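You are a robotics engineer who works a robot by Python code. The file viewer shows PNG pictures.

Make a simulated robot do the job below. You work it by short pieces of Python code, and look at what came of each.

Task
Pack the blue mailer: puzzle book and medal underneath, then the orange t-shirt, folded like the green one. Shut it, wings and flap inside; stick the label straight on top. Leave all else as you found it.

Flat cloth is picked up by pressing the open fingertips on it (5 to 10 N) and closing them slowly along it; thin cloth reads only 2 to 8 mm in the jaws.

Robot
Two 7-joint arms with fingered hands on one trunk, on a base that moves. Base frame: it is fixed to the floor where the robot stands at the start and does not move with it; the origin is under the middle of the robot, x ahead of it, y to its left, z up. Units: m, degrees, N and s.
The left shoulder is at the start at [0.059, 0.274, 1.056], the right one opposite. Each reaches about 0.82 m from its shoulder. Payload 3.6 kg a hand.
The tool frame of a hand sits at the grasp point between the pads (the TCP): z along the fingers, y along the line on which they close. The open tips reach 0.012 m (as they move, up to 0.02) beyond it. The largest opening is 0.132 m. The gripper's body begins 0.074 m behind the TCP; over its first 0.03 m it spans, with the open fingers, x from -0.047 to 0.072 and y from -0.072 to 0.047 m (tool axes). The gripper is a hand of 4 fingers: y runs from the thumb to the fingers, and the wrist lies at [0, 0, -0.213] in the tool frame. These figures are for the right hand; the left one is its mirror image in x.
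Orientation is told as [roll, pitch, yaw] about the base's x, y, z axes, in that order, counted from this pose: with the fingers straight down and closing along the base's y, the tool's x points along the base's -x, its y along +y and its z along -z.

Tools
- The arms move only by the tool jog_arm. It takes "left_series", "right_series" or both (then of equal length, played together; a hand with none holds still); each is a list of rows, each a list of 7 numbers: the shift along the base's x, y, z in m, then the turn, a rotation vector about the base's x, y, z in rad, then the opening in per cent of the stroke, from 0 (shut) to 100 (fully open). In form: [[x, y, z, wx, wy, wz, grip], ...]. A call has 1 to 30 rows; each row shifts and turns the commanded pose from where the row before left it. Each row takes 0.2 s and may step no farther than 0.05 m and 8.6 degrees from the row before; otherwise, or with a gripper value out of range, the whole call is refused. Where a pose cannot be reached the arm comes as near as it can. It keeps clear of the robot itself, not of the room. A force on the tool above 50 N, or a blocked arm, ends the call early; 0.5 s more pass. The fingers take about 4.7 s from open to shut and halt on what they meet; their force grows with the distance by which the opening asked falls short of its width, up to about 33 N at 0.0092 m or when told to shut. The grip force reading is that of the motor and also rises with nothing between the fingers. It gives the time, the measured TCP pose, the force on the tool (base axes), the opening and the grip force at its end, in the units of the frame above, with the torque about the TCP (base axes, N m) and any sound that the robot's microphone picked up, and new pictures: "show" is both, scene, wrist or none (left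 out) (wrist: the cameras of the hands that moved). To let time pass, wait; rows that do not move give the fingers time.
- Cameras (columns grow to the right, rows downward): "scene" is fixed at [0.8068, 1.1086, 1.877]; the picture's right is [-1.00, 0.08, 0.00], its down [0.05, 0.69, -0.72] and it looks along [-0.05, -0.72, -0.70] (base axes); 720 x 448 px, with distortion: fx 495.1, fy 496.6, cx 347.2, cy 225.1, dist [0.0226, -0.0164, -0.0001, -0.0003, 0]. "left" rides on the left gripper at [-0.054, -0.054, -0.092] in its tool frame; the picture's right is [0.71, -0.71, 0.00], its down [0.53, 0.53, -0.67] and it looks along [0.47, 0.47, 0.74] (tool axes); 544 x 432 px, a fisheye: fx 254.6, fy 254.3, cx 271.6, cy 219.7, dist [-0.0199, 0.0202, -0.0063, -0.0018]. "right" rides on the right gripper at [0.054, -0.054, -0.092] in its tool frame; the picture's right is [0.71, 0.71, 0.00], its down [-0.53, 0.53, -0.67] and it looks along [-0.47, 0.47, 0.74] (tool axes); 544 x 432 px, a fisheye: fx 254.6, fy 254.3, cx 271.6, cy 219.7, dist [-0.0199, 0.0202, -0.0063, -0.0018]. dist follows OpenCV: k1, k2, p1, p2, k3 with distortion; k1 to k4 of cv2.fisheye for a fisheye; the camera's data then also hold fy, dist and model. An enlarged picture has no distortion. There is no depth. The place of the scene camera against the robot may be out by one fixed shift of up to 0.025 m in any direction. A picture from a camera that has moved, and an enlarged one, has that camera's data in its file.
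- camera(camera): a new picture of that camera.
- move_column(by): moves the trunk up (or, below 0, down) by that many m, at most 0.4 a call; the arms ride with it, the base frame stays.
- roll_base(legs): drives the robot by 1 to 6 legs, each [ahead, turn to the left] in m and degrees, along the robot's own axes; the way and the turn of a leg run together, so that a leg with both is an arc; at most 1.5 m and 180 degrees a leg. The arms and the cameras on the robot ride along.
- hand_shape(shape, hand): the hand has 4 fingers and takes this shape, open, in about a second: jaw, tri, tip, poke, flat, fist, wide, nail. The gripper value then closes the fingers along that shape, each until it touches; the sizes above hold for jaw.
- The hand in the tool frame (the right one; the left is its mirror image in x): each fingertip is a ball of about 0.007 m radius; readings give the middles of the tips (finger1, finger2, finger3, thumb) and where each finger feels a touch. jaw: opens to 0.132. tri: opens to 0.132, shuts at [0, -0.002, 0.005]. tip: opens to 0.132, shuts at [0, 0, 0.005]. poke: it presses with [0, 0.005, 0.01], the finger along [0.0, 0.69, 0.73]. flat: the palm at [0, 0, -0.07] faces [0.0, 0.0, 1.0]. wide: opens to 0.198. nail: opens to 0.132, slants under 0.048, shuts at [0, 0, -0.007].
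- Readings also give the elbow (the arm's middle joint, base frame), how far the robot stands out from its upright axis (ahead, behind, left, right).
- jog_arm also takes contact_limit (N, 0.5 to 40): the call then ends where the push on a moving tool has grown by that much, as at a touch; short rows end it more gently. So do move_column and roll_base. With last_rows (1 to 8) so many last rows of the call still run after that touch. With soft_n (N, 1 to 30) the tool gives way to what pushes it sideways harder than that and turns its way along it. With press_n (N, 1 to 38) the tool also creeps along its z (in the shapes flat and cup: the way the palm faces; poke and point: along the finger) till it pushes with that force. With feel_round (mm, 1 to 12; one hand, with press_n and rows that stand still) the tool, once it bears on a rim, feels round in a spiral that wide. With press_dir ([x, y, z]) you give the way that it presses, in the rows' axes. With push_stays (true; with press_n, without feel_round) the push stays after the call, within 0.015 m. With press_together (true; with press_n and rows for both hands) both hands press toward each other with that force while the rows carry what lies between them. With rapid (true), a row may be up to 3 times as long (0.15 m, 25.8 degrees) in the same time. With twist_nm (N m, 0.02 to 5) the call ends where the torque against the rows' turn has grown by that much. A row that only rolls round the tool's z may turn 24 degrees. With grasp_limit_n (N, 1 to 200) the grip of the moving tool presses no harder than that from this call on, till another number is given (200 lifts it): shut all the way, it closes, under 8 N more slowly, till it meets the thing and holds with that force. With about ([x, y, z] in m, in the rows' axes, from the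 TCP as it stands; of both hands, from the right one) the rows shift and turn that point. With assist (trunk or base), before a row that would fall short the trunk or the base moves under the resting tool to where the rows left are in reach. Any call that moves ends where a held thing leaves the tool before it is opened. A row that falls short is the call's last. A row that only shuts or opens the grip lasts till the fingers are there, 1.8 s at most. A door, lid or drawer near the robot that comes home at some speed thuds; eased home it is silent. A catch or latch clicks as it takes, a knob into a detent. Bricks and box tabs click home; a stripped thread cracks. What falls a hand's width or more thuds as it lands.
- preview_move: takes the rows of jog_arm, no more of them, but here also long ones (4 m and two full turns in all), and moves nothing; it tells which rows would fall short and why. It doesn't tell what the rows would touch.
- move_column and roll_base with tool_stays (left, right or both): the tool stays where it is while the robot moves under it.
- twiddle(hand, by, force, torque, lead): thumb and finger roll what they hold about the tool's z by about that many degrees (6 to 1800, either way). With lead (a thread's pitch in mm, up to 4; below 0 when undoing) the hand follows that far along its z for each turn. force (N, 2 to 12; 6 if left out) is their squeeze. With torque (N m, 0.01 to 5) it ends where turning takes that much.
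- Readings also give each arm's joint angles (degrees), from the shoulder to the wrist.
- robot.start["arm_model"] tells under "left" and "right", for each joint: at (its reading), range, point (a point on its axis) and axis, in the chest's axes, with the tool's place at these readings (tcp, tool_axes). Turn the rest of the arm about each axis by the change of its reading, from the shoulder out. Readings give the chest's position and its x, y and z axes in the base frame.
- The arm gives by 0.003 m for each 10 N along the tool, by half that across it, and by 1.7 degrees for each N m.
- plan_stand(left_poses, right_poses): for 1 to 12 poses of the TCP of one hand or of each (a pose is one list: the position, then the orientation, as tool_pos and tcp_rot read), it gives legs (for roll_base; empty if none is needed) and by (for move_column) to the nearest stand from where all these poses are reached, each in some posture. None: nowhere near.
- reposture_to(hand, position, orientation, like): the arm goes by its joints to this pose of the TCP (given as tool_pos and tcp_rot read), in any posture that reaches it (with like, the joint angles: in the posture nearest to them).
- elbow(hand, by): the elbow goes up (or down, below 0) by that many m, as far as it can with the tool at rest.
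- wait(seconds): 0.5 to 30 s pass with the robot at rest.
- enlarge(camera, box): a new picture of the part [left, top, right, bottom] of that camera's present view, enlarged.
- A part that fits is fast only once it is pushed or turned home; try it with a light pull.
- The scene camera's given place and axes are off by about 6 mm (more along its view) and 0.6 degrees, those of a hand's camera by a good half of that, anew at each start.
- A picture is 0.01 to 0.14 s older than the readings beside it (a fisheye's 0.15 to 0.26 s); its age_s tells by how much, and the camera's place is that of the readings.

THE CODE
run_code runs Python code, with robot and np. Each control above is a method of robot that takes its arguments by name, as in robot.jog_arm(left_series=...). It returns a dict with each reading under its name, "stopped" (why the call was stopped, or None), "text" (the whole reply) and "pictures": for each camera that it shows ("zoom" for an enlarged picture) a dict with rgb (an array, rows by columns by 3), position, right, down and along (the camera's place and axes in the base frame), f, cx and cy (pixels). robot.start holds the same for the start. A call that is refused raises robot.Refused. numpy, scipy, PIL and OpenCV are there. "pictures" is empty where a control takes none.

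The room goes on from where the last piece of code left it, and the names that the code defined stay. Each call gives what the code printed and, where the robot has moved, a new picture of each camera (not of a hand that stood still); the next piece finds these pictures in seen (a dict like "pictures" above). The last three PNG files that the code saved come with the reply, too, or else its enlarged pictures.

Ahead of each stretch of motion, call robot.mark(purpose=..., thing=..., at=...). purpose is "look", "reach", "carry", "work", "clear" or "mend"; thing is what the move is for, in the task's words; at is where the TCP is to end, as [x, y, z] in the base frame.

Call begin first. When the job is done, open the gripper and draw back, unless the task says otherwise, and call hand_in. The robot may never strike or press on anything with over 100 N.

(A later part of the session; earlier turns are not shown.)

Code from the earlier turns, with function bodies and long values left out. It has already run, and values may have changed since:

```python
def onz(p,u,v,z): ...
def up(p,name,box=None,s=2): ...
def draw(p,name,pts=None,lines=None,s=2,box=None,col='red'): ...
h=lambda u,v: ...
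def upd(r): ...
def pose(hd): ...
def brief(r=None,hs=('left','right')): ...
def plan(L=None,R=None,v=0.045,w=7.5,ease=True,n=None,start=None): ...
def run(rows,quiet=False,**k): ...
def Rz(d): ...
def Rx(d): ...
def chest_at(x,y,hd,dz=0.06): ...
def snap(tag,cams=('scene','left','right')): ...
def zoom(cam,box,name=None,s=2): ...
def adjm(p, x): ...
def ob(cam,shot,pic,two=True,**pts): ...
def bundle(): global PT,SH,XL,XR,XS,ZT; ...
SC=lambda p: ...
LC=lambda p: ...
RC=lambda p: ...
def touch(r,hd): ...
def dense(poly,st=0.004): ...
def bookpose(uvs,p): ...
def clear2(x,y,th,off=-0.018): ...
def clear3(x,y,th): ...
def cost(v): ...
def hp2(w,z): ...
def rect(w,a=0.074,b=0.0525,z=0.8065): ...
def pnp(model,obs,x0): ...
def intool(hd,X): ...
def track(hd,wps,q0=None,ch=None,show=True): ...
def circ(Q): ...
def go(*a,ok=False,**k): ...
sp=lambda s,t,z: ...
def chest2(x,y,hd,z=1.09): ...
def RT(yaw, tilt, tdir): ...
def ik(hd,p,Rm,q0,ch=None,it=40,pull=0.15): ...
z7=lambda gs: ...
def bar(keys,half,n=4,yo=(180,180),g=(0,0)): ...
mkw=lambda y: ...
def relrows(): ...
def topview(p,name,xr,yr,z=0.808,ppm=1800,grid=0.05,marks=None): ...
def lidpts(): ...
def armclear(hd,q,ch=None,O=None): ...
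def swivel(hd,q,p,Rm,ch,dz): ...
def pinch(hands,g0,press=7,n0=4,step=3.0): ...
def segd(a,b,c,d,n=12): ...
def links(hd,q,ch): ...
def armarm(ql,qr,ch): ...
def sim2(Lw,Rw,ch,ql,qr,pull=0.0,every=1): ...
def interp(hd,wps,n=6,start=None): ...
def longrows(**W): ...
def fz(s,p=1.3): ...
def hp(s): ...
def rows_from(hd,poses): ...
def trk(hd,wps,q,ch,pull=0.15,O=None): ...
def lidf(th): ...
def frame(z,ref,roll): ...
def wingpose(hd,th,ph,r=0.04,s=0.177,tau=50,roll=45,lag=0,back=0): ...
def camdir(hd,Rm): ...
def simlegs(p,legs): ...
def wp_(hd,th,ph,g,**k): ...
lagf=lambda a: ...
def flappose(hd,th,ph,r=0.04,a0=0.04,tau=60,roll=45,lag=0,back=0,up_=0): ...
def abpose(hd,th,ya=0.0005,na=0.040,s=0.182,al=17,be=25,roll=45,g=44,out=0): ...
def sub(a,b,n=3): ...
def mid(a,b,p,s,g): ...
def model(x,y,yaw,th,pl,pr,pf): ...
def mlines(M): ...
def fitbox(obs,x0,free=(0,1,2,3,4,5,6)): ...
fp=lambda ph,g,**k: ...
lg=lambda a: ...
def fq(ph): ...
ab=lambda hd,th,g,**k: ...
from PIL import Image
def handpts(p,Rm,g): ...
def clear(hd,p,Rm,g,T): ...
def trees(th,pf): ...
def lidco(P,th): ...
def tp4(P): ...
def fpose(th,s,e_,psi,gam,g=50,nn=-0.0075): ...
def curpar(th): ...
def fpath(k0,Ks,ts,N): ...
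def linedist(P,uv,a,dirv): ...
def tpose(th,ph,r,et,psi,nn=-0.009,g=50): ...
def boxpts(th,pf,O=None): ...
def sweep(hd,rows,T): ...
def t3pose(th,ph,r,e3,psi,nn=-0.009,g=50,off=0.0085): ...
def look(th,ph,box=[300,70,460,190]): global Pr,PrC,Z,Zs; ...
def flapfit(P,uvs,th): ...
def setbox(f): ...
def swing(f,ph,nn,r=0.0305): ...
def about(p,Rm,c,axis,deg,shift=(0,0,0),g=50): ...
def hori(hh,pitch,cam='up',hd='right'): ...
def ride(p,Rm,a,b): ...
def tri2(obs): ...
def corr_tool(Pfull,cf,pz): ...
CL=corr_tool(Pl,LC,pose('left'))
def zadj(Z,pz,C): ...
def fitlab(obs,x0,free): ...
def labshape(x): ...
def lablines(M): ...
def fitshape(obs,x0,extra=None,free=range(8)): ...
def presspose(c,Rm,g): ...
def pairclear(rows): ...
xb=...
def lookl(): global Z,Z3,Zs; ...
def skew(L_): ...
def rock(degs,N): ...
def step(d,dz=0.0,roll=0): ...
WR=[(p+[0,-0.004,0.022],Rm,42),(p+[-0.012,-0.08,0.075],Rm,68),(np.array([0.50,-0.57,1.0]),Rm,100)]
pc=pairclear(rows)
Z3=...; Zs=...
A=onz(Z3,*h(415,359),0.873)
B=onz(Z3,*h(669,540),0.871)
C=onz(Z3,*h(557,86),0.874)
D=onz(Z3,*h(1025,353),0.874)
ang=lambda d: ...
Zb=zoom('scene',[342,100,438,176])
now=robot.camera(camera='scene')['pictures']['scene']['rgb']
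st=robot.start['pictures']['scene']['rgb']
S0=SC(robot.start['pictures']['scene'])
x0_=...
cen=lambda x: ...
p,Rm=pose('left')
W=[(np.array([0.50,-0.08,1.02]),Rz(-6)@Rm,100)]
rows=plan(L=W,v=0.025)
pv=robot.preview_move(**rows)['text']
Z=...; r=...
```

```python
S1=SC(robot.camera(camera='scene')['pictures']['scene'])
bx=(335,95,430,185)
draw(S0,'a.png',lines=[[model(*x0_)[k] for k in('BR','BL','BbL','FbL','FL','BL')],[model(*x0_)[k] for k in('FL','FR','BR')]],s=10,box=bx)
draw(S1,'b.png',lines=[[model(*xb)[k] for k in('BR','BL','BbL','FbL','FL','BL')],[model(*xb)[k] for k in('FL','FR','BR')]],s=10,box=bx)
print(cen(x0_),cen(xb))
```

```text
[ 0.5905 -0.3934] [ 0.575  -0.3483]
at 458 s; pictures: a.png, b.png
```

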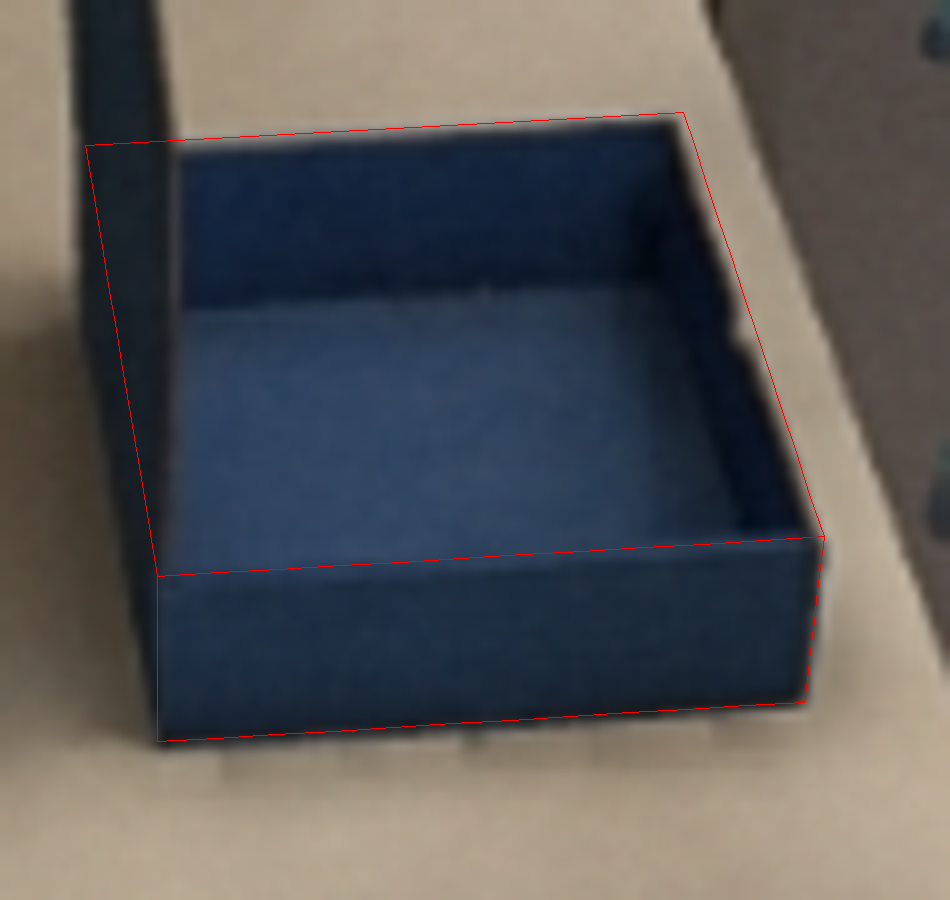

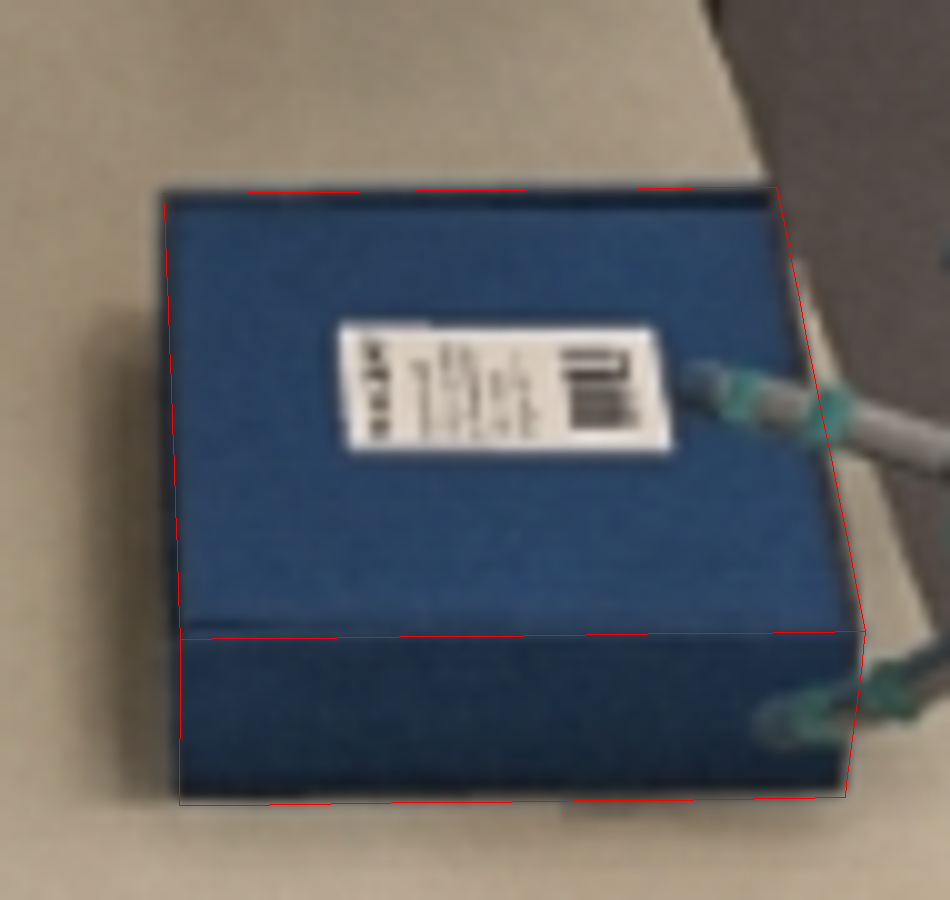

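Request:
hand_in()

```text
Handed in.
```

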